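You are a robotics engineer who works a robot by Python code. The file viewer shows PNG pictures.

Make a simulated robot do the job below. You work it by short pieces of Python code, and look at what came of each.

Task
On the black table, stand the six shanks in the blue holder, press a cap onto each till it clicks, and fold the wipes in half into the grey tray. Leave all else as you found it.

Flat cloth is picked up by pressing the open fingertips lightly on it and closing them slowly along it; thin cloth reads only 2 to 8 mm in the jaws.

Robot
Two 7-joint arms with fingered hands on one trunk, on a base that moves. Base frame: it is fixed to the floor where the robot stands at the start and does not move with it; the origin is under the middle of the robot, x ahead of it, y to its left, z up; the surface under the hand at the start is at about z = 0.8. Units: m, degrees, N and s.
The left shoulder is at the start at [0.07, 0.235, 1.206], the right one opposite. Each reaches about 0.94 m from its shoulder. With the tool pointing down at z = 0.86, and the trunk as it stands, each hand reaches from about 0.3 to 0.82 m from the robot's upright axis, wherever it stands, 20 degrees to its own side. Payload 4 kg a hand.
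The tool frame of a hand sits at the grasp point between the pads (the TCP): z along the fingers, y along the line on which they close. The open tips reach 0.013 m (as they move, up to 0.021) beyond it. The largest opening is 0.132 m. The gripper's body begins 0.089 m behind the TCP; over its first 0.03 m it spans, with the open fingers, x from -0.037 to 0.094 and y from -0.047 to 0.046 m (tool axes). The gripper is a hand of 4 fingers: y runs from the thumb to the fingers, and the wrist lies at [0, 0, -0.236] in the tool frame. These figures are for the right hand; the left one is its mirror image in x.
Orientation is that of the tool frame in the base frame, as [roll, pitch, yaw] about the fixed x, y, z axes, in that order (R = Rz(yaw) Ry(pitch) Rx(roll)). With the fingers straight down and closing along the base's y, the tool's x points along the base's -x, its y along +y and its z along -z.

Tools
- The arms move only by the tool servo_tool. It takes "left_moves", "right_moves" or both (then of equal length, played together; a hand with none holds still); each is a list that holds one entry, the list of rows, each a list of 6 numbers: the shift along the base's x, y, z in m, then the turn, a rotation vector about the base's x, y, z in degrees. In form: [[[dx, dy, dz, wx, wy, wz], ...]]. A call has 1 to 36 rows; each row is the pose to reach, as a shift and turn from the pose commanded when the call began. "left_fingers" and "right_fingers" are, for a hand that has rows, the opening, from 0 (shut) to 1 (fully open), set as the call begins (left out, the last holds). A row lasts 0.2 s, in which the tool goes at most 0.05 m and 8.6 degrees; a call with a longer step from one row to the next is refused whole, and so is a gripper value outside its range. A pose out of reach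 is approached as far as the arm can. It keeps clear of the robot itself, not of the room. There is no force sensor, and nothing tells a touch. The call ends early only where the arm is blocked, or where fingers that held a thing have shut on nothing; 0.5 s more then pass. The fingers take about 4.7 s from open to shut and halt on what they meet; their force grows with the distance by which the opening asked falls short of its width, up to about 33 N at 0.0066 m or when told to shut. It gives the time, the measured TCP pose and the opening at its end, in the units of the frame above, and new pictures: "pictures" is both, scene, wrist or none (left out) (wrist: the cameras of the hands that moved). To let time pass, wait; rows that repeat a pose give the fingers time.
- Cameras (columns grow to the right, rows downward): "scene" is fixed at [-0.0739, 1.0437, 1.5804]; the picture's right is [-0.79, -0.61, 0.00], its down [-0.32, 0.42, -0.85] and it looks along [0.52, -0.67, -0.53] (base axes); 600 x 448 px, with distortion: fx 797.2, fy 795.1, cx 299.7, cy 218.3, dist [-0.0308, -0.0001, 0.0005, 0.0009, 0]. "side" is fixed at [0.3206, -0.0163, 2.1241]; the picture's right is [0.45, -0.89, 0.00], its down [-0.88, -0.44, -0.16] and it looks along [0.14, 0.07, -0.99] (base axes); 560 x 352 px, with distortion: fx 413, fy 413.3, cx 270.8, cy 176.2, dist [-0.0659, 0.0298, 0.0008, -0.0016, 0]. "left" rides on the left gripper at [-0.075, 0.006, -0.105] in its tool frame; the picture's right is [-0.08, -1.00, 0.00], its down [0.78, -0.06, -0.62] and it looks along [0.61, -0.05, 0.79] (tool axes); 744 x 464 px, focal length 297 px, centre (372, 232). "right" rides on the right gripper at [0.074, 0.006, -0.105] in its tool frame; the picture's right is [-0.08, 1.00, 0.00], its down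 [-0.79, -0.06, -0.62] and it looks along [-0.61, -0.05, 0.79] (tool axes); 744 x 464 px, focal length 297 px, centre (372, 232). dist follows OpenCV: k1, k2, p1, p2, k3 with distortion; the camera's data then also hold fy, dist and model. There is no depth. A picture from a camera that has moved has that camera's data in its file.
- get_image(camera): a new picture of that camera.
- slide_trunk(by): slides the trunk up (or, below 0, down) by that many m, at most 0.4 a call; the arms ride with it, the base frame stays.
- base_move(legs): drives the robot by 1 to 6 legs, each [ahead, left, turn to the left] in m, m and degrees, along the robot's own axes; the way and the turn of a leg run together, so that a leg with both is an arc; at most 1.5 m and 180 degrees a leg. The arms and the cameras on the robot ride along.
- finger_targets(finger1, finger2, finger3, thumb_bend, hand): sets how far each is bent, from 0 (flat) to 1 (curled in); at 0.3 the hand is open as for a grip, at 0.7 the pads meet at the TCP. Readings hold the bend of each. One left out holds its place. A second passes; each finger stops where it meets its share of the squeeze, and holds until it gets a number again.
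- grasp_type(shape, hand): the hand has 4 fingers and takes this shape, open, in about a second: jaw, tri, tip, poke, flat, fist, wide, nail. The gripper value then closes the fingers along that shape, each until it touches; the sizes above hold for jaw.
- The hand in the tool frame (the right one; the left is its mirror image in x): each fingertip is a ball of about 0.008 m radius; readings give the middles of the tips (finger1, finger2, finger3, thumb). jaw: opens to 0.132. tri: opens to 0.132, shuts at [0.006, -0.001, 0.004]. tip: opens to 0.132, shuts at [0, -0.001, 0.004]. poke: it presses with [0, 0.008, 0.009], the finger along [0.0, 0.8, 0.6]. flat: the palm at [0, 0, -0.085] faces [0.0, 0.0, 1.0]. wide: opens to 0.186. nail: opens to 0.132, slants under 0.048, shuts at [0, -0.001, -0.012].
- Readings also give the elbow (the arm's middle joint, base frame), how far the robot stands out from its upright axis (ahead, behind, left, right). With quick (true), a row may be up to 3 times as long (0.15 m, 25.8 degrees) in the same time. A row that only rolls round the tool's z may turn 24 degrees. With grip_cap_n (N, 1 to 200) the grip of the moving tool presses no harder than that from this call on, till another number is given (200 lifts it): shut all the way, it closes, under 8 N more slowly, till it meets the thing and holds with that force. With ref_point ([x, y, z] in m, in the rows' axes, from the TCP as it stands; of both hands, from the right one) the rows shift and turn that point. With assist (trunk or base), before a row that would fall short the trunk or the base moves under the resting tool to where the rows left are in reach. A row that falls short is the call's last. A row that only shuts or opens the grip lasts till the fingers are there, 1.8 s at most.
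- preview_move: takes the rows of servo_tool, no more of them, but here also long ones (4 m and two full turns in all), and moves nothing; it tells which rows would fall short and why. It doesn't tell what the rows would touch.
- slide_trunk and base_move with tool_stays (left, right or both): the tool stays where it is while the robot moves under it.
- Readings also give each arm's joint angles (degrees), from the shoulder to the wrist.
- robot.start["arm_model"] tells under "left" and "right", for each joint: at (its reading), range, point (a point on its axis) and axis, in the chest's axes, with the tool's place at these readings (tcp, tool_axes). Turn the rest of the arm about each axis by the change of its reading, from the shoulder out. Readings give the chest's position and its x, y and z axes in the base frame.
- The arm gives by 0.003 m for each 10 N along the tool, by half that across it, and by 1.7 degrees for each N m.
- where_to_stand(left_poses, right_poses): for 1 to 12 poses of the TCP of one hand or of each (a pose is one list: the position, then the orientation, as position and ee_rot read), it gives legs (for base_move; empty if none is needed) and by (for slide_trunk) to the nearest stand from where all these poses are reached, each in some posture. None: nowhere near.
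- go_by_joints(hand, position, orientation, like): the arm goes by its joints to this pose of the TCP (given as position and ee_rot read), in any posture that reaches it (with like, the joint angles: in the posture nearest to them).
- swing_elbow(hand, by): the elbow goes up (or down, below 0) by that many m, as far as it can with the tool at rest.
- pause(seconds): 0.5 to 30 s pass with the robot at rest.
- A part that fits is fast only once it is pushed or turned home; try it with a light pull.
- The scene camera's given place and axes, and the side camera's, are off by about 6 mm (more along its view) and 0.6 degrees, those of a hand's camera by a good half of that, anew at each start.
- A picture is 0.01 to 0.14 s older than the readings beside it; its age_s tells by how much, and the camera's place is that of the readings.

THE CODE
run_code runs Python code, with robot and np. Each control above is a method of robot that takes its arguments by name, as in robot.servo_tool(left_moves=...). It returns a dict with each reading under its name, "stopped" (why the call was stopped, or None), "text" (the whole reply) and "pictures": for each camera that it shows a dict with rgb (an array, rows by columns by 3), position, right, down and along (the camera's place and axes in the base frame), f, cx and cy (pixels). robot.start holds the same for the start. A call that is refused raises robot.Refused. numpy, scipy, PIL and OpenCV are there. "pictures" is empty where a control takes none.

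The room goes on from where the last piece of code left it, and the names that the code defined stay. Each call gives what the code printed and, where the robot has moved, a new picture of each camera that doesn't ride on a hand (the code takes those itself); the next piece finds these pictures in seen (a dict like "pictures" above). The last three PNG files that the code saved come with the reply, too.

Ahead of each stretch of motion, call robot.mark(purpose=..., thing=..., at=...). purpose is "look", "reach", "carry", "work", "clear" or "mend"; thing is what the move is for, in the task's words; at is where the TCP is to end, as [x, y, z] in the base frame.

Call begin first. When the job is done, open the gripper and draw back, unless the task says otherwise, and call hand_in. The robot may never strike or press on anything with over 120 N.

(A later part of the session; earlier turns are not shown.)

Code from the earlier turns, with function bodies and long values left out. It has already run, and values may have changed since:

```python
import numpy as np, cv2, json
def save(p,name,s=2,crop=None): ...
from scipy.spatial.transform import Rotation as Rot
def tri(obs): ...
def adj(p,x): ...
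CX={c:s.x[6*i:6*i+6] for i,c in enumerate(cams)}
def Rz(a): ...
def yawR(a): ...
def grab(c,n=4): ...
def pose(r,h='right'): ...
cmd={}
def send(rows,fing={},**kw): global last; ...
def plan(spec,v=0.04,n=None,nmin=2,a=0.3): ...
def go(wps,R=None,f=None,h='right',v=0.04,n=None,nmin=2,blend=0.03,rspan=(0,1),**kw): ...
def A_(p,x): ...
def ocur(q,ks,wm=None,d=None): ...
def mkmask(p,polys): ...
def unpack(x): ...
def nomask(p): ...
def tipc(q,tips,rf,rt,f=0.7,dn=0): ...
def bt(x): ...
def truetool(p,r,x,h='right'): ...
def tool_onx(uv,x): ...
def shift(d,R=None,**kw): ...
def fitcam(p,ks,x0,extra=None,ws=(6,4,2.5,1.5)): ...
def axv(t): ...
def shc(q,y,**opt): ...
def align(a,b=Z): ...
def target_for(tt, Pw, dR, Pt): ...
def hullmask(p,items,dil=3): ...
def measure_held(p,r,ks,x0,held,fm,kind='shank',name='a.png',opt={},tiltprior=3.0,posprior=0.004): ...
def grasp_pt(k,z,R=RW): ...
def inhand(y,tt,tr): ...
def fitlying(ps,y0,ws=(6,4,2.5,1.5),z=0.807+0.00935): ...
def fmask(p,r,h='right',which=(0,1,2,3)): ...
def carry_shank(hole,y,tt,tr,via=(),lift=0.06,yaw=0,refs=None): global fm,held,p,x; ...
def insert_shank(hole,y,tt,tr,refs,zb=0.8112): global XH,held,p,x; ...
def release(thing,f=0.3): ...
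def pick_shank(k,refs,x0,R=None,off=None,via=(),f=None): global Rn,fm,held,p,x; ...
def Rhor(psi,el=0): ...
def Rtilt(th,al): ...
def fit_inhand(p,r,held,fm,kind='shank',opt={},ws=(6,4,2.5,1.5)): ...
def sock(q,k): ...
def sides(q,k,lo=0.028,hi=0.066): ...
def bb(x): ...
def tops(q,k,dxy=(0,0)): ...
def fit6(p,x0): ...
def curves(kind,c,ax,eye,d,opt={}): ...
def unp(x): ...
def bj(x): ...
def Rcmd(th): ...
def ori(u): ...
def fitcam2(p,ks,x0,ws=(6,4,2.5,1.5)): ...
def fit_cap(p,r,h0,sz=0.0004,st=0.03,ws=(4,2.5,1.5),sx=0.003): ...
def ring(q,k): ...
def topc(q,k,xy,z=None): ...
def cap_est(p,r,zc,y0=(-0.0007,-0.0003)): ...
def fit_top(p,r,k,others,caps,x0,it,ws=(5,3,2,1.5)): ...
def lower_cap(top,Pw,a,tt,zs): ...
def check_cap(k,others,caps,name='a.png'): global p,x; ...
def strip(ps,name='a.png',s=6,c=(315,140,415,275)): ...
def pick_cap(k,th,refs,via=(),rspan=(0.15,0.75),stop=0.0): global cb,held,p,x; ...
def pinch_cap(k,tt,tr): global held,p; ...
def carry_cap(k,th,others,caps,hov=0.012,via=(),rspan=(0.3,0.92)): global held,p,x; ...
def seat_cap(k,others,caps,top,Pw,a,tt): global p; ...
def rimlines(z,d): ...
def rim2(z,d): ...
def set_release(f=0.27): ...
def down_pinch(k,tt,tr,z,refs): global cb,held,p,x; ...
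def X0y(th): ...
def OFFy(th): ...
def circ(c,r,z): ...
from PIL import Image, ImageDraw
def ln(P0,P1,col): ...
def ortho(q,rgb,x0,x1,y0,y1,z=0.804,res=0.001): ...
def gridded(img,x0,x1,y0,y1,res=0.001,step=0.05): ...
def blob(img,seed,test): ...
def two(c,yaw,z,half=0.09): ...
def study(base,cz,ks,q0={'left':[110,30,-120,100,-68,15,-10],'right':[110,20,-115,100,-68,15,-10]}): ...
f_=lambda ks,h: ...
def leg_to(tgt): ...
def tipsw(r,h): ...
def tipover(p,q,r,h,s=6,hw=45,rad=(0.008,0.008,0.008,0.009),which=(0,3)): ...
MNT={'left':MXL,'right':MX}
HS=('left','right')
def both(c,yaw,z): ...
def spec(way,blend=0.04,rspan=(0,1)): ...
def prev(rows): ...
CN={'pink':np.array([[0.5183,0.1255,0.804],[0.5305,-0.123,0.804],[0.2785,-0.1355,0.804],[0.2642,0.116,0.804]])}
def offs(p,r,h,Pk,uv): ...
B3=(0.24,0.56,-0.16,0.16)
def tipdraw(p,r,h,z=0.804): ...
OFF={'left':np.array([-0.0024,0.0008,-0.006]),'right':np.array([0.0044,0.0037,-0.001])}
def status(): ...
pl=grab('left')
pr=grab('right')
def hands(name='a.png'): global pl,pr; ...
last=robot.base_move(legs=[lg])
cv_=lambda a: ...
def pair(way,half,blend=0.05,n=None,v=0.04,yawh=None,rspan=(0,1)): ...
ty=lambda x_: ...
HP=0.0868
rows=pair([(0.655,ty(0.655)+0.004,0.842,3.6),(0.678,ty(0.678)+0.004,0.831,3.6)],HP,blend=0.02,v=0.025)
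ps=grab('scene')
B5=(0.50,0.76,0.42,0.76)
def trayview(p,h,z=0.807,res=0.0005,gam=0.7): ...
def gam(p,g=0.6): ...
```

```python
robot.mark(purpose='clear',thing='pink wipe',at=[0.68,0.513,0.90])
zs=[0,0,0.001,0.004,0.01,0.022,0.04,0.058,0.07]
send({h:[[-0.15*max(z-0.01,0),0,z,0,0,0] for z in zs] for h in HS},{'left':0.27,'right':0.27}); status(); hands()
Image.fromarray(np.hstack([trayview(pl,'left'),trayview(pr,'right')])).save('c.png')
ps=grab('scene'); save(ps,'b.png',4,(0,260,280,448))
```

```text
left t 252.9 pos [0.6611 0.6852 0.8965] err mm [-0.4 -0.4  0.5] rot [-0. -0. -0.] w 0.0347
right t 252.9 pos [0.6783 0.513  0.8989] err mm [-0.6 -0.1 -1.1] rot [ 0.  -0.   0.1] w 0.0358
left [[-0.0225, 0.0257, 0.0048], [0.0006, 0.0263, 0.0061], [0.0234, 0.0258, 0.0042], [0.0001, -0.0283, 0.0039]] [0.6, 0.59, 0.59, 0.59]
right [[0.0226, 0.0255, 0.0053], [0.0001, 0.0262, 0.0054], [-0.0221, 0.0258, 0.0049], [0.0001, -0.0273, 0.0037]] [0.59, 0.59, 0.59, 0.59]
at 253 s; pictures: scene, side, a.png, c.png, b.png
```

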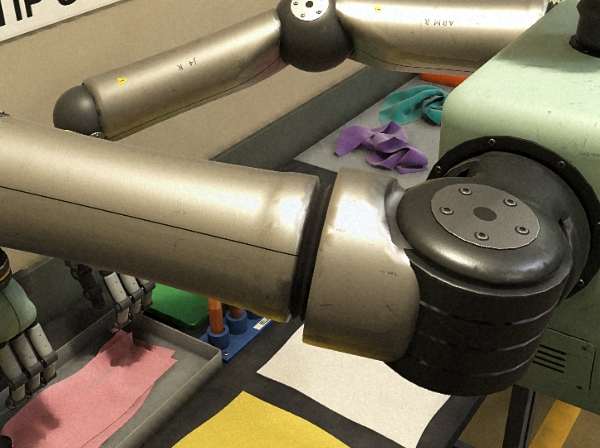

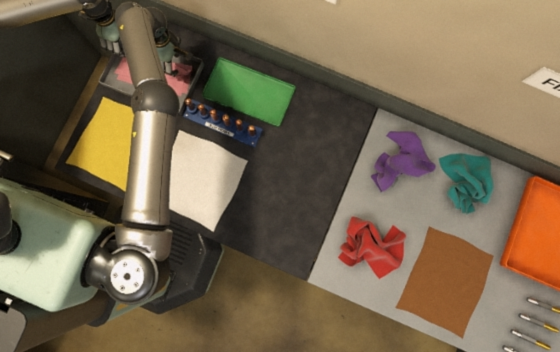

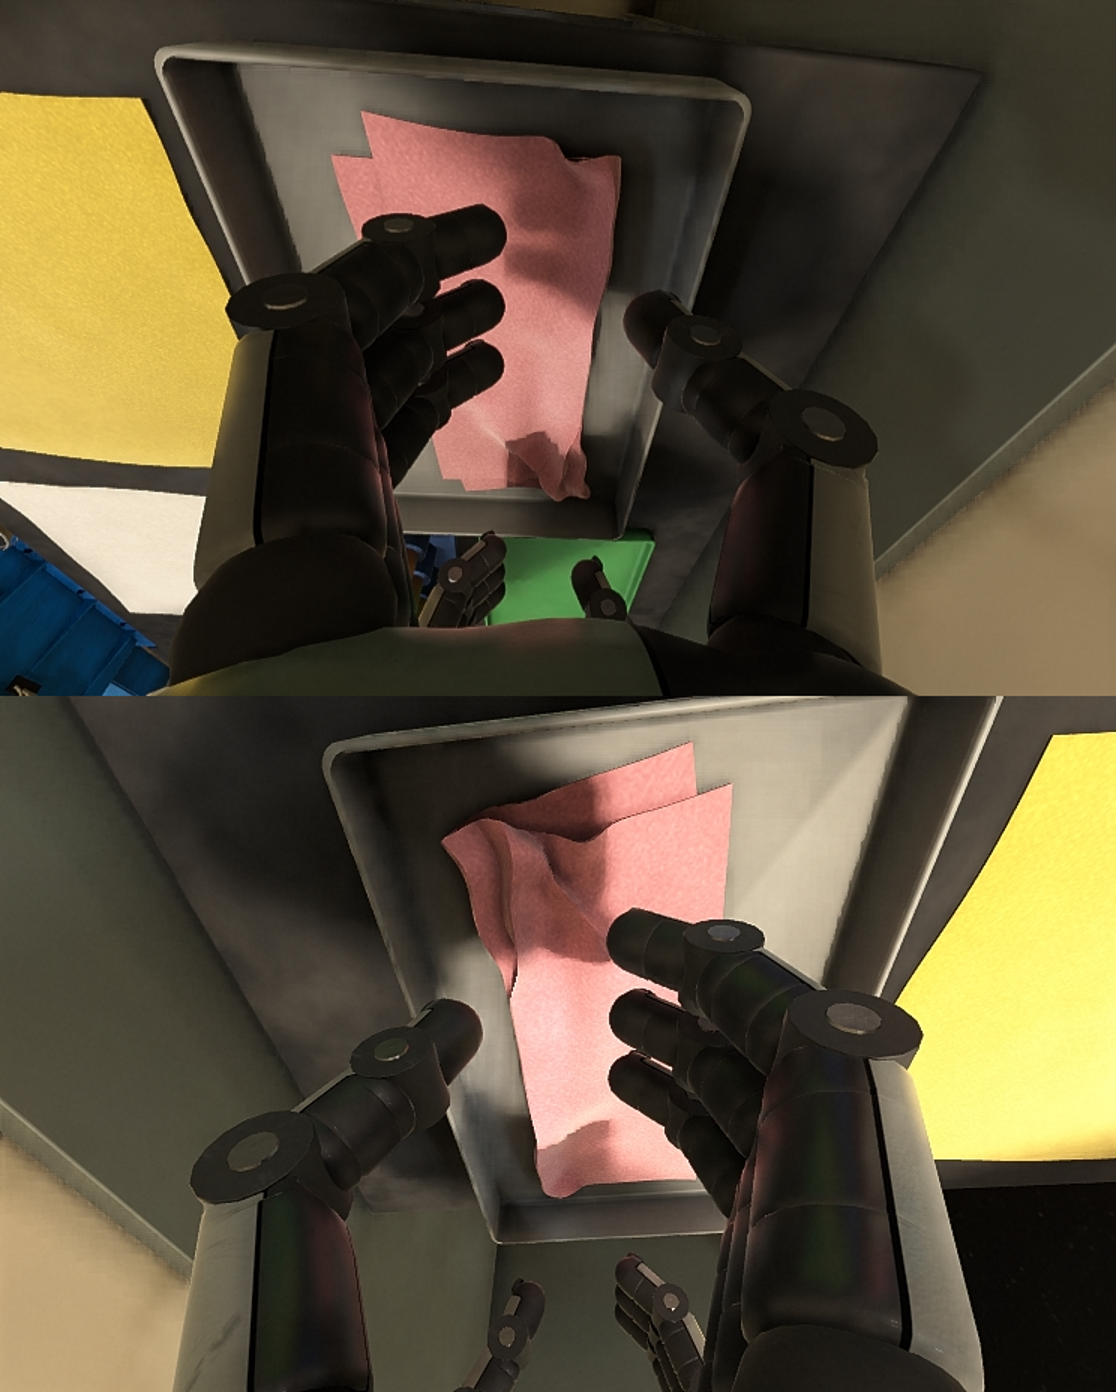

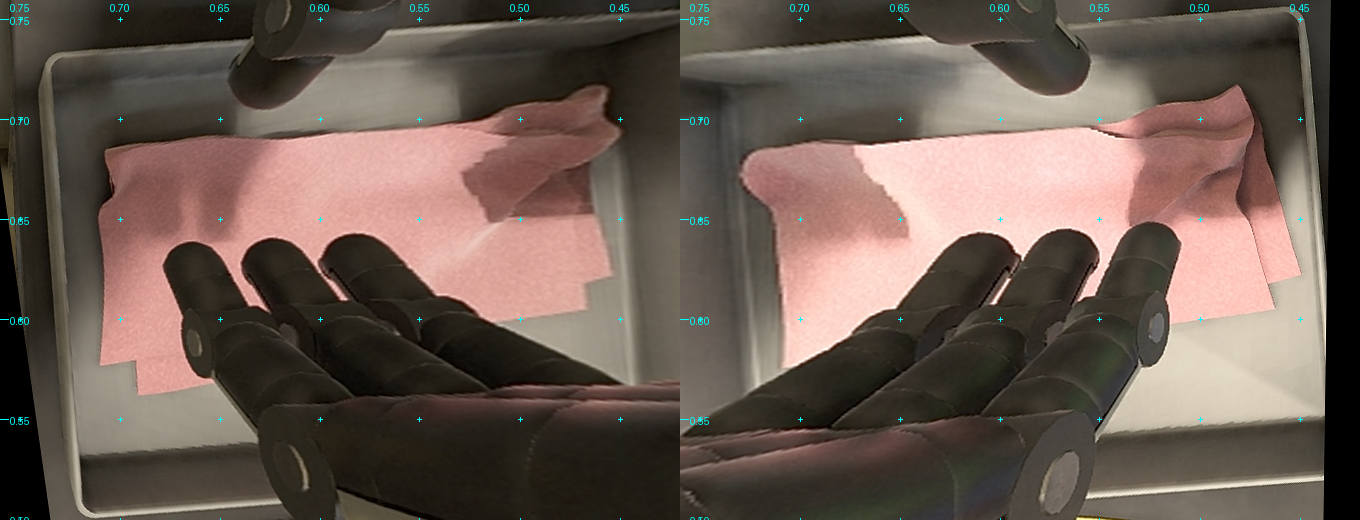

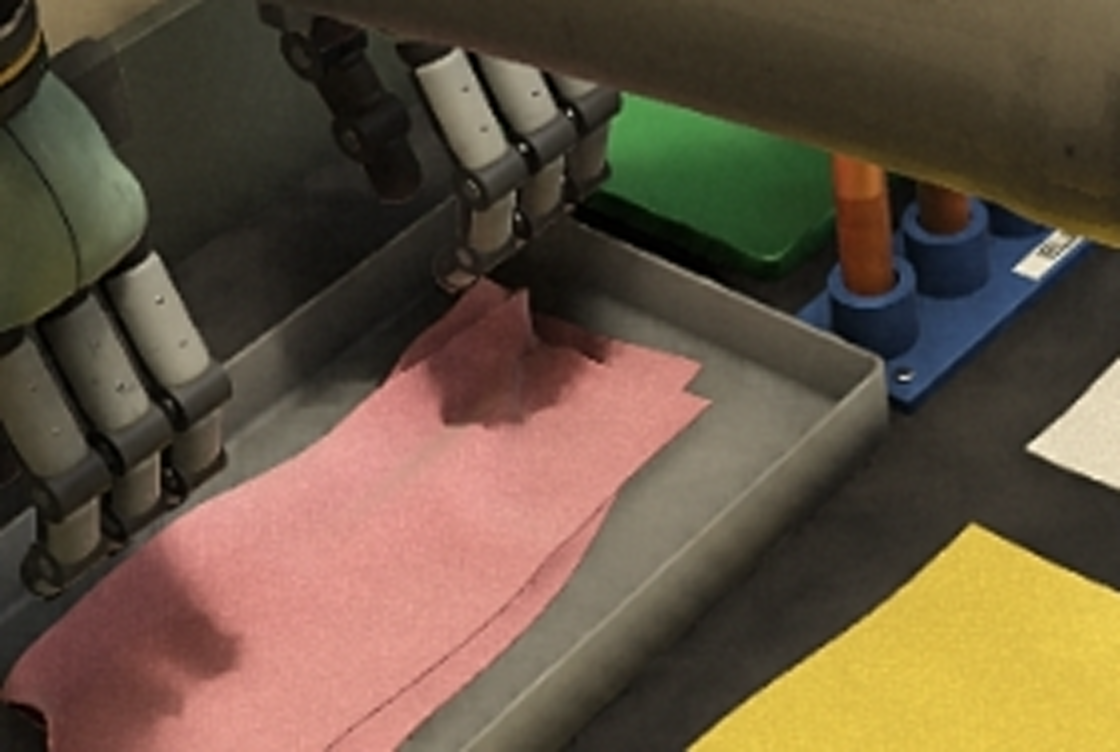

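```python
def camw(p,h):
    q=dict(adj(p,MNT[h])); q['position']=q['position']-OFF[h]; return q
qL,qR,qS=camw(pl,'left'),camw(pr,'right'),adj(ps,CX['scene'])
sc=lambda a:(np.array(a,float)+0.5)/4-0.5+[0,260]
for nm,l,r,s in (('peak1',(589,496),(441,147),(485,279)),('peak2',(562,500),(492,124),(524,290)),('corner top',(466,491),(732,87),(711,401)),('corner bot',(441,478),(692,45),(701,361))):
    print(nm,tri([(qL,cv_(l)),(qR,cv_(r)),(qS,sc(s))]))
print('rim fr',tri([(qL,cv_((620,540))),(qR,cv_((326,50)))]),'rim fl',tri([(qL,cv_((748,95))),(qR,cv_((497,546)))]))
Image.fromarray(np.hstack([trayview(pl,'left',z=0.835),trayview(pr,'right',z=0.835)])).save('c.png')
save(gam(pr,0.9),'a.png',5,(270,10,510,230)); save(gam(pl,0.7),'b.png',4,(200,50,450,350))
```

```text
peak1 (array([0.7133, 0.4776, 0.8196]), [0.0006, 0.0018, 0.0021])
peak2 (array([0.6947, 0.4716, 0.82  ]), [0.0002, 0.0003, 0.0004])
corner top (array([0.6134, 0.461 , 0.8086]), [0.0106, 0.0069, 0.0058])
corner bot (array([0.6157, 0.4543, 0.8053]), [0.014, 0.0079, 0.0087])
rim fr (array([0.7416, 0.4473, 0.8338]), [0.0003, 0.0003]) rim fl (array([0.7183, 0.7401, 0.8356]), [0.0006, 0.0006])
at 253 s; pictures: c.png, a.png, b.png
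```

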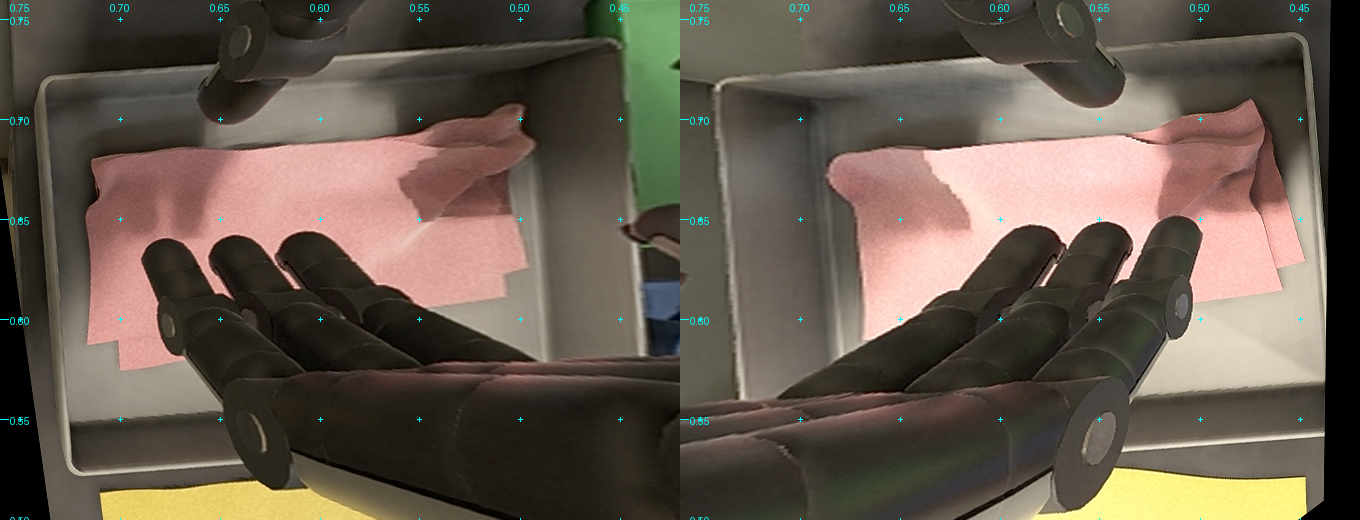

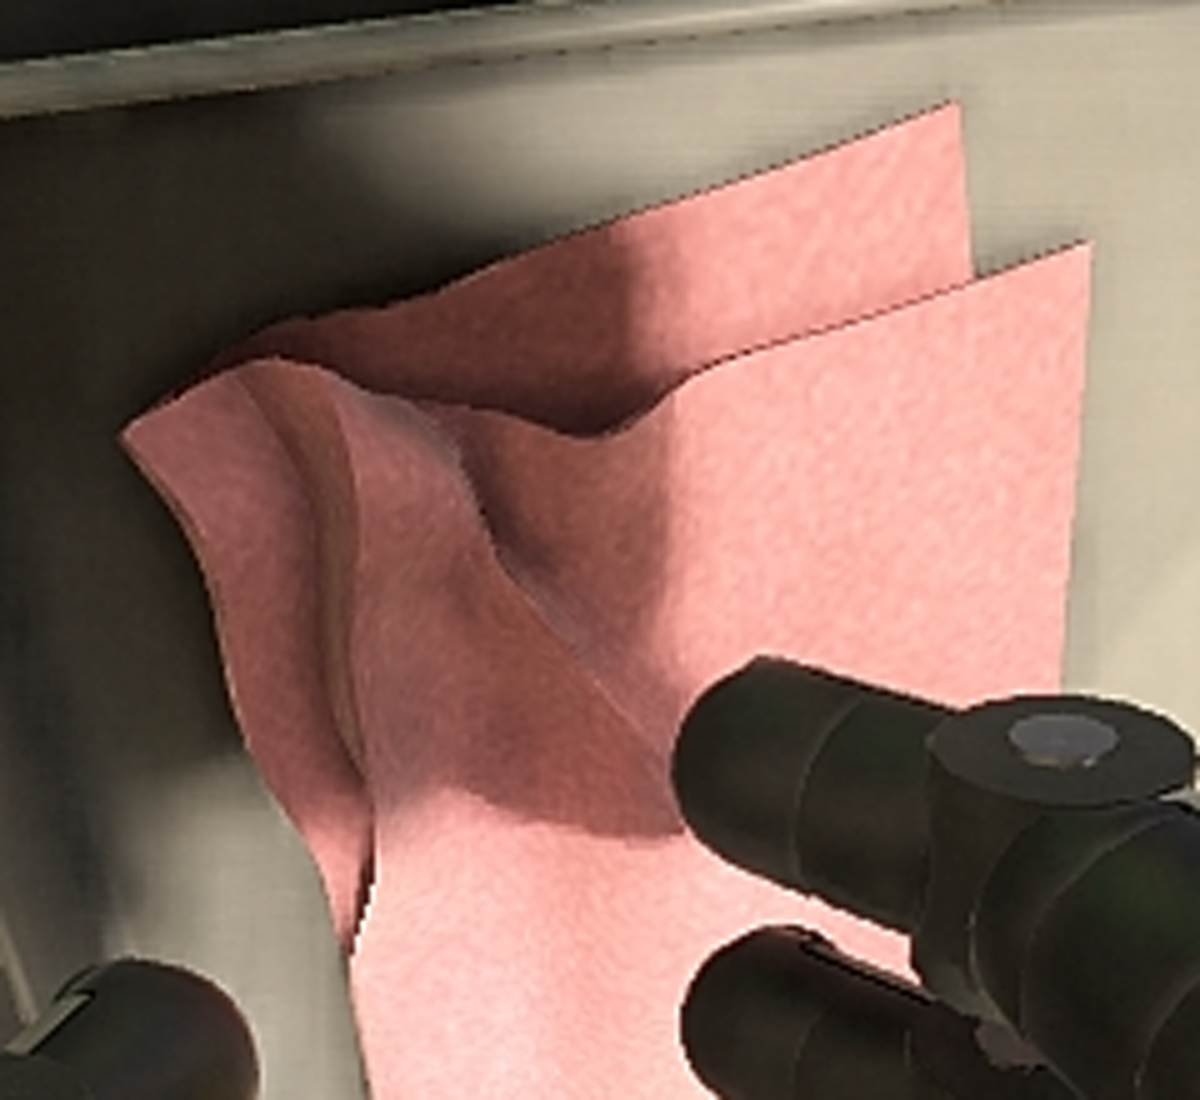

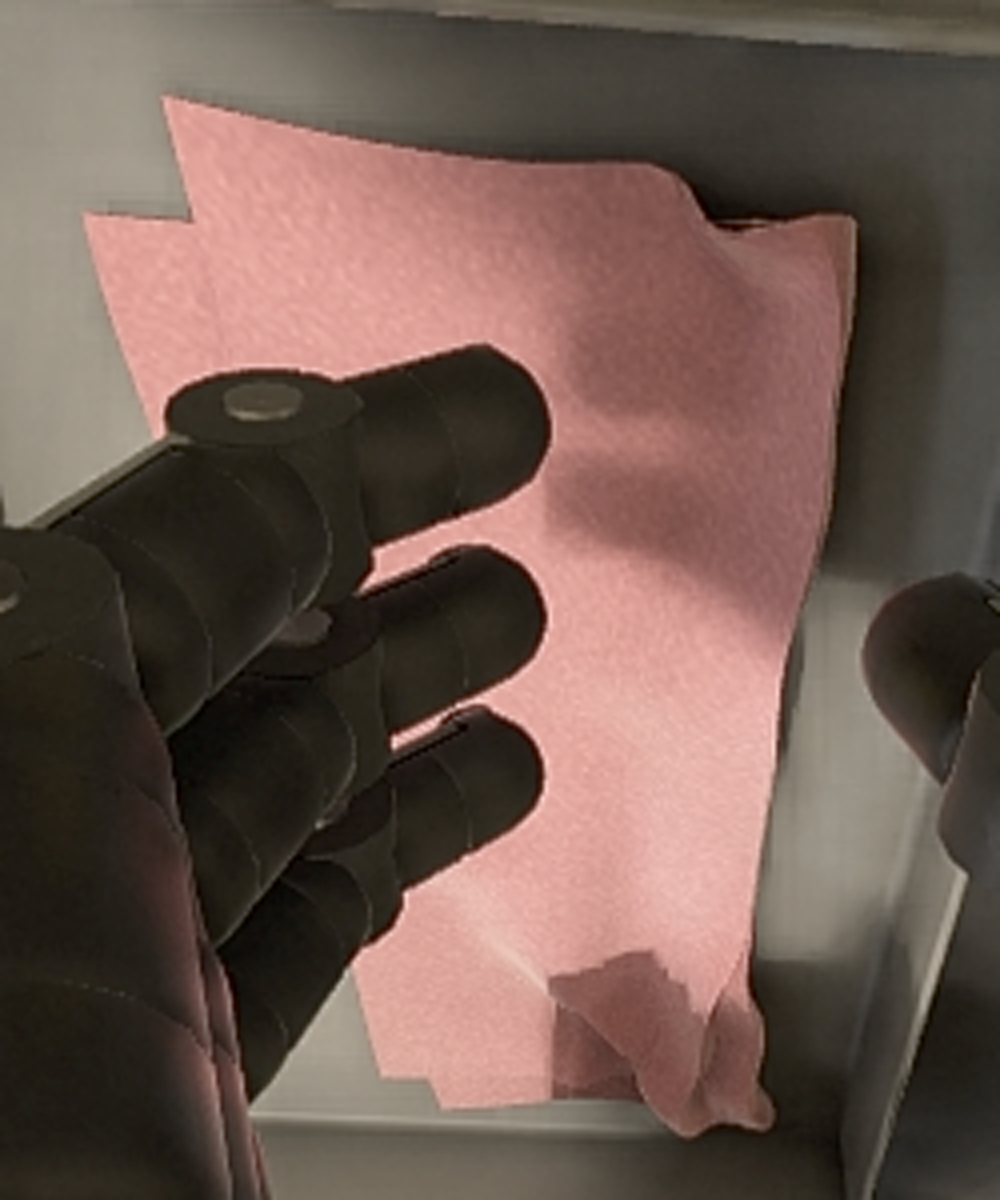

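```python
OFF={'left':np.array([-0.002,0.002,-0.0055]),'right':np.array([0.0044,0.0037,-0.001])}
def pair(way,half,blend=0.05,n=None,v=0.04,tilt=0,rspan=(0,1),extra=None):
    sp={}
    for h,s in (('left',1),('right',-1)):
        wps=[np.array([x_,y_,z_])+Rz(yw).apply([0,s*half,0])+OFF[h]+(0 if extra is None else extra[h]) for x_,y_,z_,yw in way]
        sp[h]=dict(wps=wps,R=Rot.from_rotvec([0,np.radians(tilt),0])*yawR(90+way[-1][3]),blend=blend,rspan=rspan)
    return plan(sp,v=v,n=n)
w=(0.365,0.574,0.6); HALF=0.09
rows=pair([(0.385,0.576,0.90,0.6),(w[0],w[1],0.845,w[2])],HALF,blend=0.07,tilt=1.2)
prev(rows)
robot.mark(purpose='reach',thing='yellow wipe',at=[0.37,0.488,0.815])
send(rows,{'left':0.31,'right':0.31}); status(); hands()
```

```text
every row is in reach
left fingertips at the last pose, as now bent (base frame): [[0.337, 0.689, 0.835], [0.336, 0.666, 0.834], [0.337, 0.643, 0.835], [0.39, 0.666, 0.835]]
right fingertips at the last pose, as now bent (base frame): [[0.344, 0.464, 0.839], [0.344, 0.487, 0.839], [0.344, 0.51, 0.839], [0.397, 0.488, 0.839]]
left t 256.3 pos [0.3622 0.6665 0.8395] err mm [0.1 0.5 0. ] rot [-0.2  0.2  0.1] w 0.0395
right t 256.3 pos [0.3703 0.4882 0.8434] err mm [-0.   0.5 -0.6] rot [-0.1 -0.1  0. ] w 0.0409
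left [[-0.0232, 0.028, 0.0051], [0.0002, 0.0282, 0.006], [0.0225, 0.0277, 0.0048], [-0.0002, -0.0307, 0.0041]] [0.58, 0.57, 0.58, 0.58]
right [[0.0229, 0.0291, 0.0046], [-0.0003, 0.0276, 0.0049], [-0.0231, 0.0279, 0.0052], [0.0002, -0.0301, 0.004]] [0.58, 0.58, 0.58, 0.58]
at 256 s; pictures: scene, side, a.png
```

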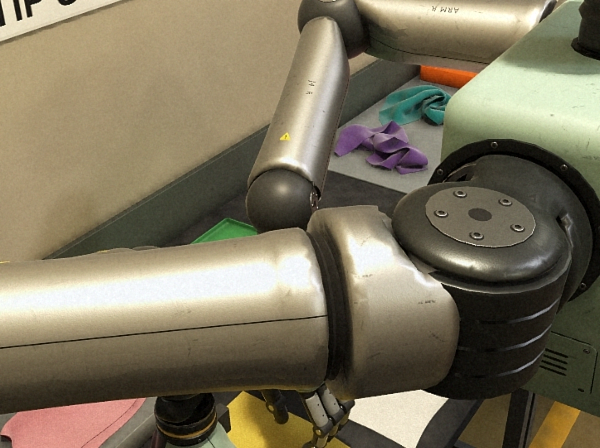

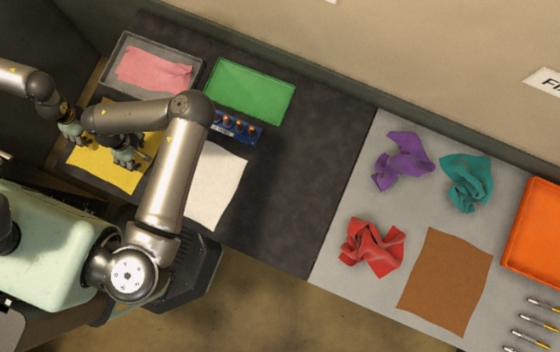

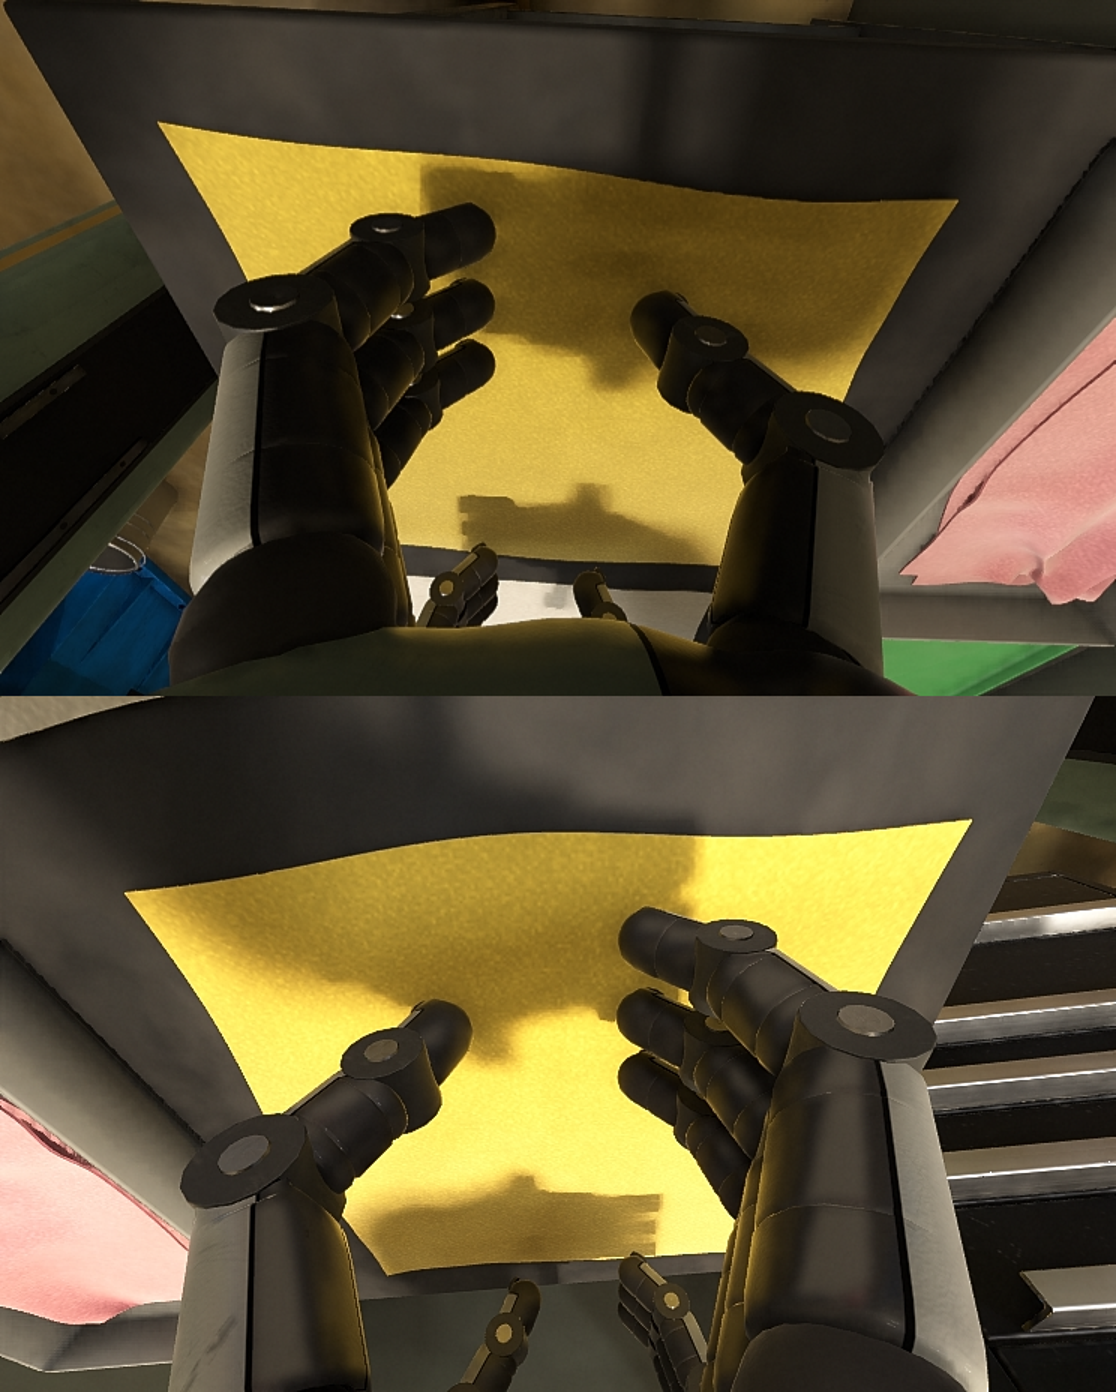

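```python
k=CN['yellow']
tl=offs(pl,last,'left',k[[3,0]],cv_([[158,122],[958,200]]))
tr_=offs(pr,last,'right',k[[1,2,0]],cv_([[124,197],[972,124],[387,579]]))
def midview(c,name='c.png'):
    global B3
    B3=(round(c[0],2)-0.16,round(c[0],2)+0.16,round(c[1],2)-0.16,round(c[1],2)+0.16)
    Image.fromarray(np.hstack([tipdraw(pl,last,'left',0.804+OFF['left'][2]),tipdraw(pr,last,'right',0.804+OFF['right'][2])])).save(name)
midview(w)
for h,t in (('left',tl),('right',tr_)):
    T=tipsw(last,h); m=(T[1]+T[3])/2-pose(last,h)[0]+t; print(h,'pinch middle true',m.round(4))
```

```text
left true [0.3628 0.6654 0.844 ] cmd-true [-0.7  0.6 -4.5] rot [-0.    0.04  0.14] res [-0.1  0.6  0.1 -0.6  0.  -0.4  0.9]
right true [0.3661 0.4857 0.8438] cmd-true [4.2 2.  0.2] rot [-0.   -0.02  0.01] res [-0.4 -0.6 -0.2  0.4  1.4  0.3 -0.   0.1  0.1]
left pinch middle true [0.3639 0.6654 0.839 ]
right pinch middle true [0.3673 0.4857 0.8394]
at 256 s; pictures: c.png
```

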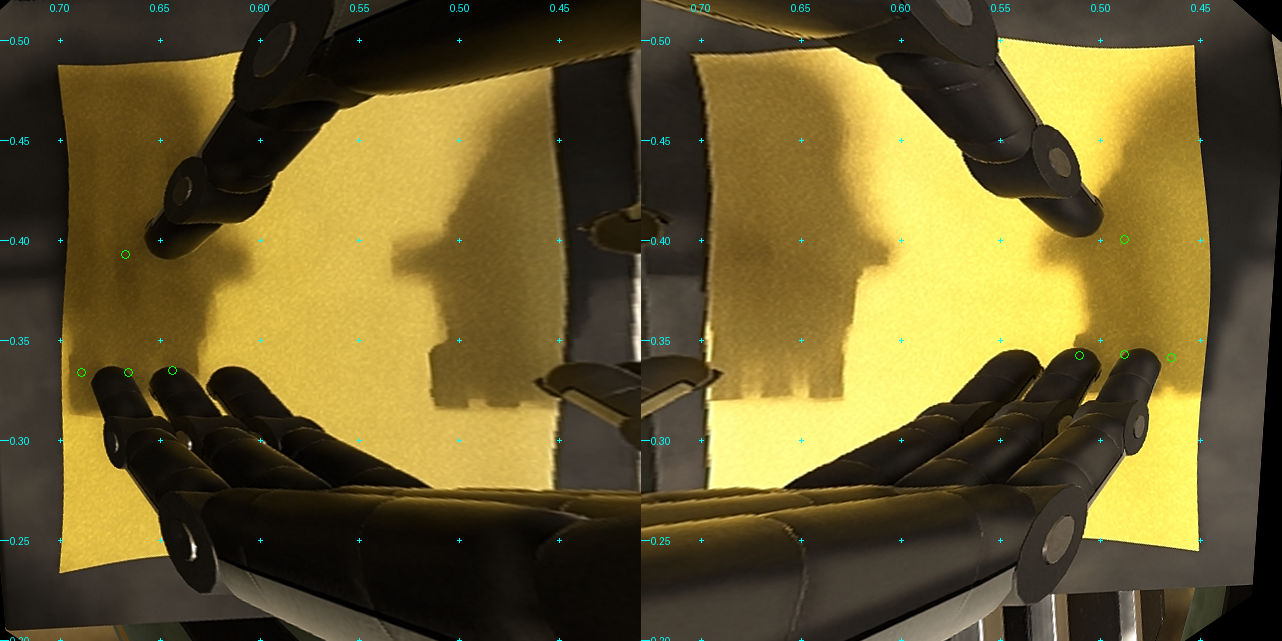

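```python
def down(dl,dr):
    rows={h:[np.r_[d[:2]*min(1,u*1.6),d[2]*u,0,0,0] for u in (0.25,0.6,0.87,1)] for h,d in (('left',np.array(dl)),('right',np.array(dr)))}
    send(rows); status()
down([0,-0.005,0.8130-cmd['left'][0][2]],[0.0005,-0.004,0.8155-cmd['right'][0][2]])
```

```text
left t 257.4 pos [0.3622 0.661  0.8143] err mm [0.1 0.  1.3] rot [-0.2  0.1  0.1] w 0.0398
right t 257.4 pos [0.3711 0.484  0.8161] err mm [0.3 0.3 0.6] rot [-0.  -0.2  0. ] w 0.0412
left [[-0.0232, 0.028, 0.0051], [0.0002, 0.0282, 0.006], [0.0225, 0.0277, 0.0048], [-0.0002, -0.0307, 0.0041]] [0.58, 0.57, 0.58, 0.58]
right [[0.0229, 0.0291, 0.0046], [-0.0003, 0.0276, 0.0049], [-0.0231, 0.0279, 0.0052], [0.0002, -0.0302, 0.0028]] [0.57, 0.58, 0.58, 0.58]
at 257 s; pictures: scene, side
```

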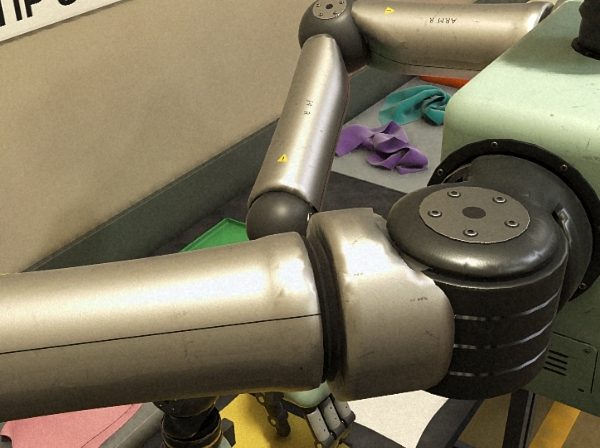

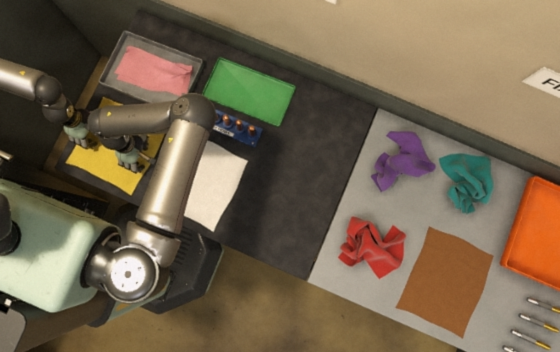

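```python
robot.mark(purpose='work',thing='yellow wipe',at=[float(v) for v in cmd['right'][0]])
send({'left':[[0,0,-0.0007,0,0,0]]*7,'right':[[0,0,-0.0008,0,0,0]]*7},{'left':0.01,'right':0.01}); status(); hands()
def zoom2(name='b.png'):
    a_=Image.fromarray(gam(pl,0.8)['rgb']).crop((260,110,500,290)).resize((960,720),Image.BICUBIC); b_=Image.fromarray(gam(pr,0.8)['rgb']).crop((244,110,484,290)).resize((960,720),Image.BICUBIC)
    Image.fromarray(np.vstack([np.array(a_),np.array(b_)])).save(name)
zoom2(); midview(w)
```

```text
left t 261.4 pos [0.364  0.6593 0.8156] err mm [ 1.9 -1.7  3.3] rot [-0.5 -0.1 -0.1] w 0.0
right t 261.4 pos [0.3715 0.487  0.8181] err mm [0.7 3.3 3.4] rot [ 0.4 -0.2  0.2] w 0.0
left [[-0.0232, -0.012, -0.0031], [-0.0002, 0.0064, 0.0065], [0.0224, -0.0089, 0.0019], [-0.0001, -0.0042, 0.0006]] [0.79, 0.7, 0.77, 0.72]
right [[0.0232, 0.0062, -0.0003], [0.0005, 0.0065, 0.008], [-0.0225, -0.0085, 0.0008], [0.0004, -0.0015, -0.0009]] [0.72, 0.7, 0.77, 0.74]
at 262 s; pictures: scene, side, a.png, b.png, c.png
```

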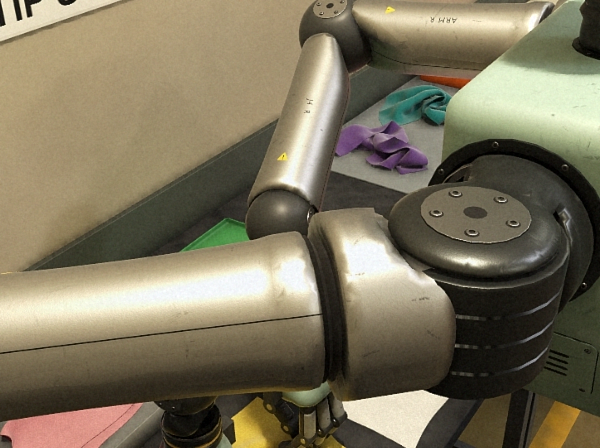

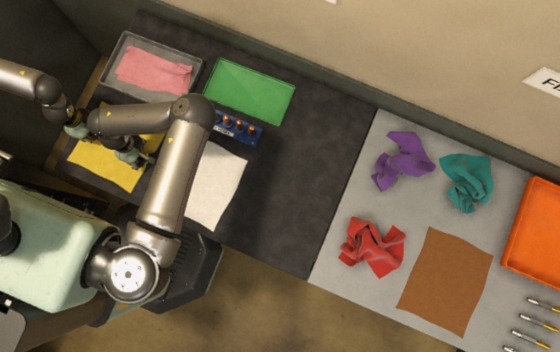

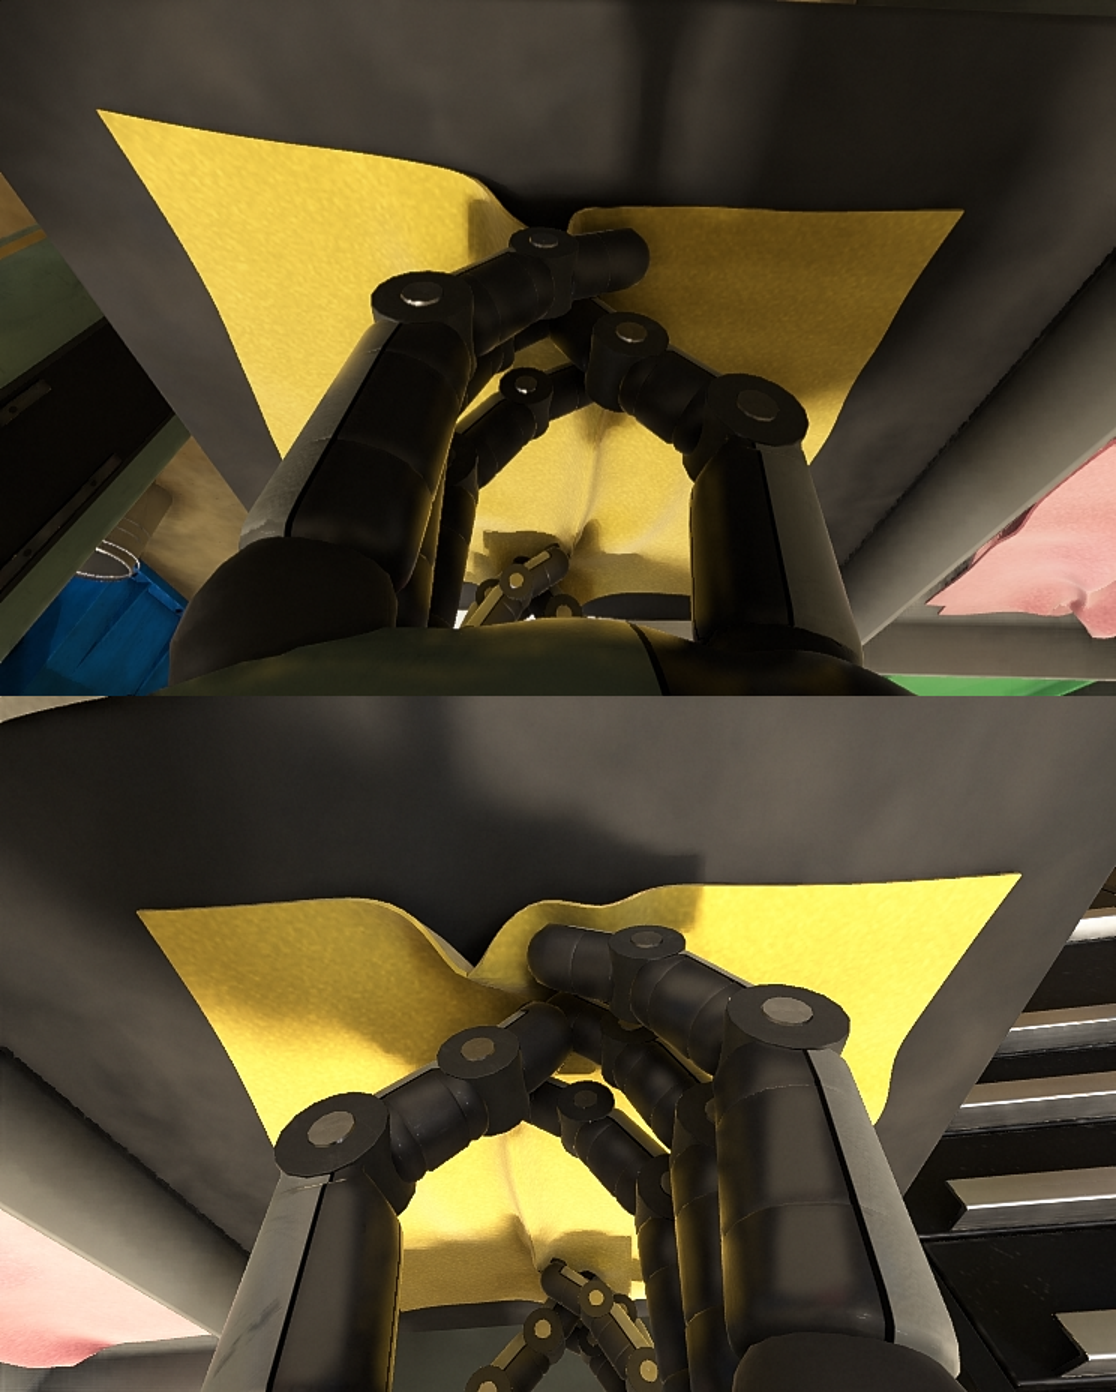

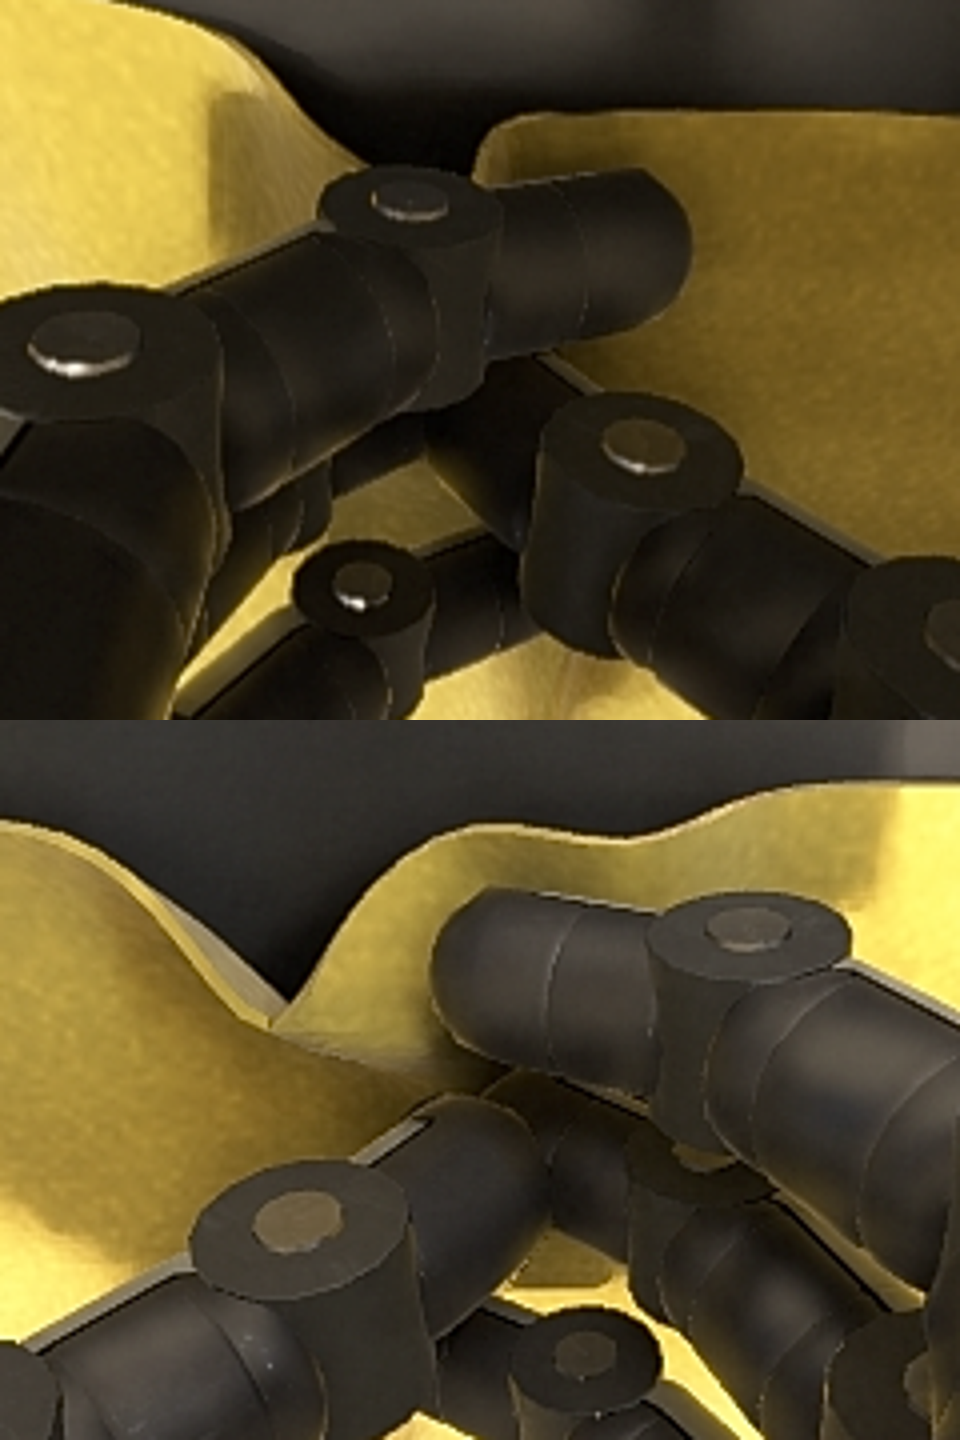

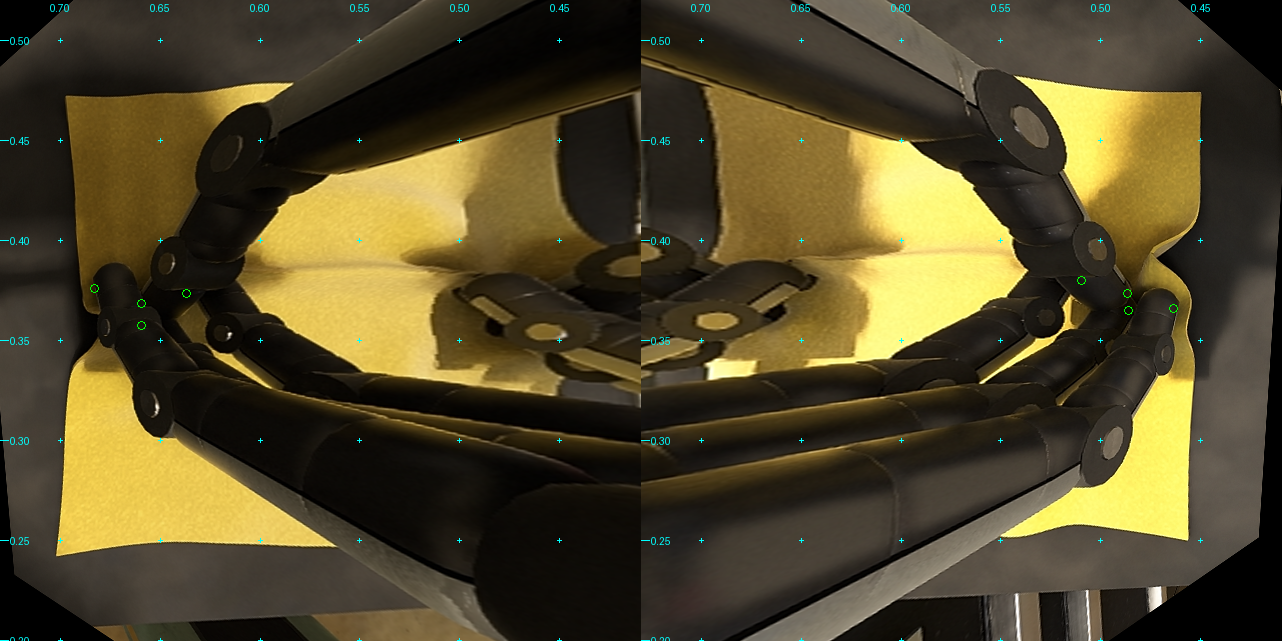

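```python
send({h:[[0,0,0.024*u,0,0,0] for u in (0.2,0.5,0.8,1)] for h in HS}); status(); hands(); zoom2(); midview(w)
```

```text
left t 265.3 pos [0.3615 0.6595 0.8361] err mm [-0.6 -1.5 -0.2] rot [-0.4  0.2 -0.1] w 0.0
right t 265.3 pos [0.3705 0.4857 0.8386] err mm [-0.3  2.  -0.1] rot [ 0.2 -0.1  0.2] w 0.0
left [[-0.0232, -0.012, -0.0031], [-0.0003, 0.0066, 0.0069], [0.0221, -0.0105, -0.0002], [0.0, -0.0025, -0.0004]] [0.79, 0.7, 0.77, 0.75]
right [[0.0234, 0.0046, -0.0006], [-0.0001, 0.0077, 0.0085], [-0.0233, -0.0094, -0.0008], [0.0003, -0.0007, -0.0027]] [0.73, 0.69, 0.78, 0.76]
at 265 s; pictures: scene, side, a.png, b.png, c.png
```

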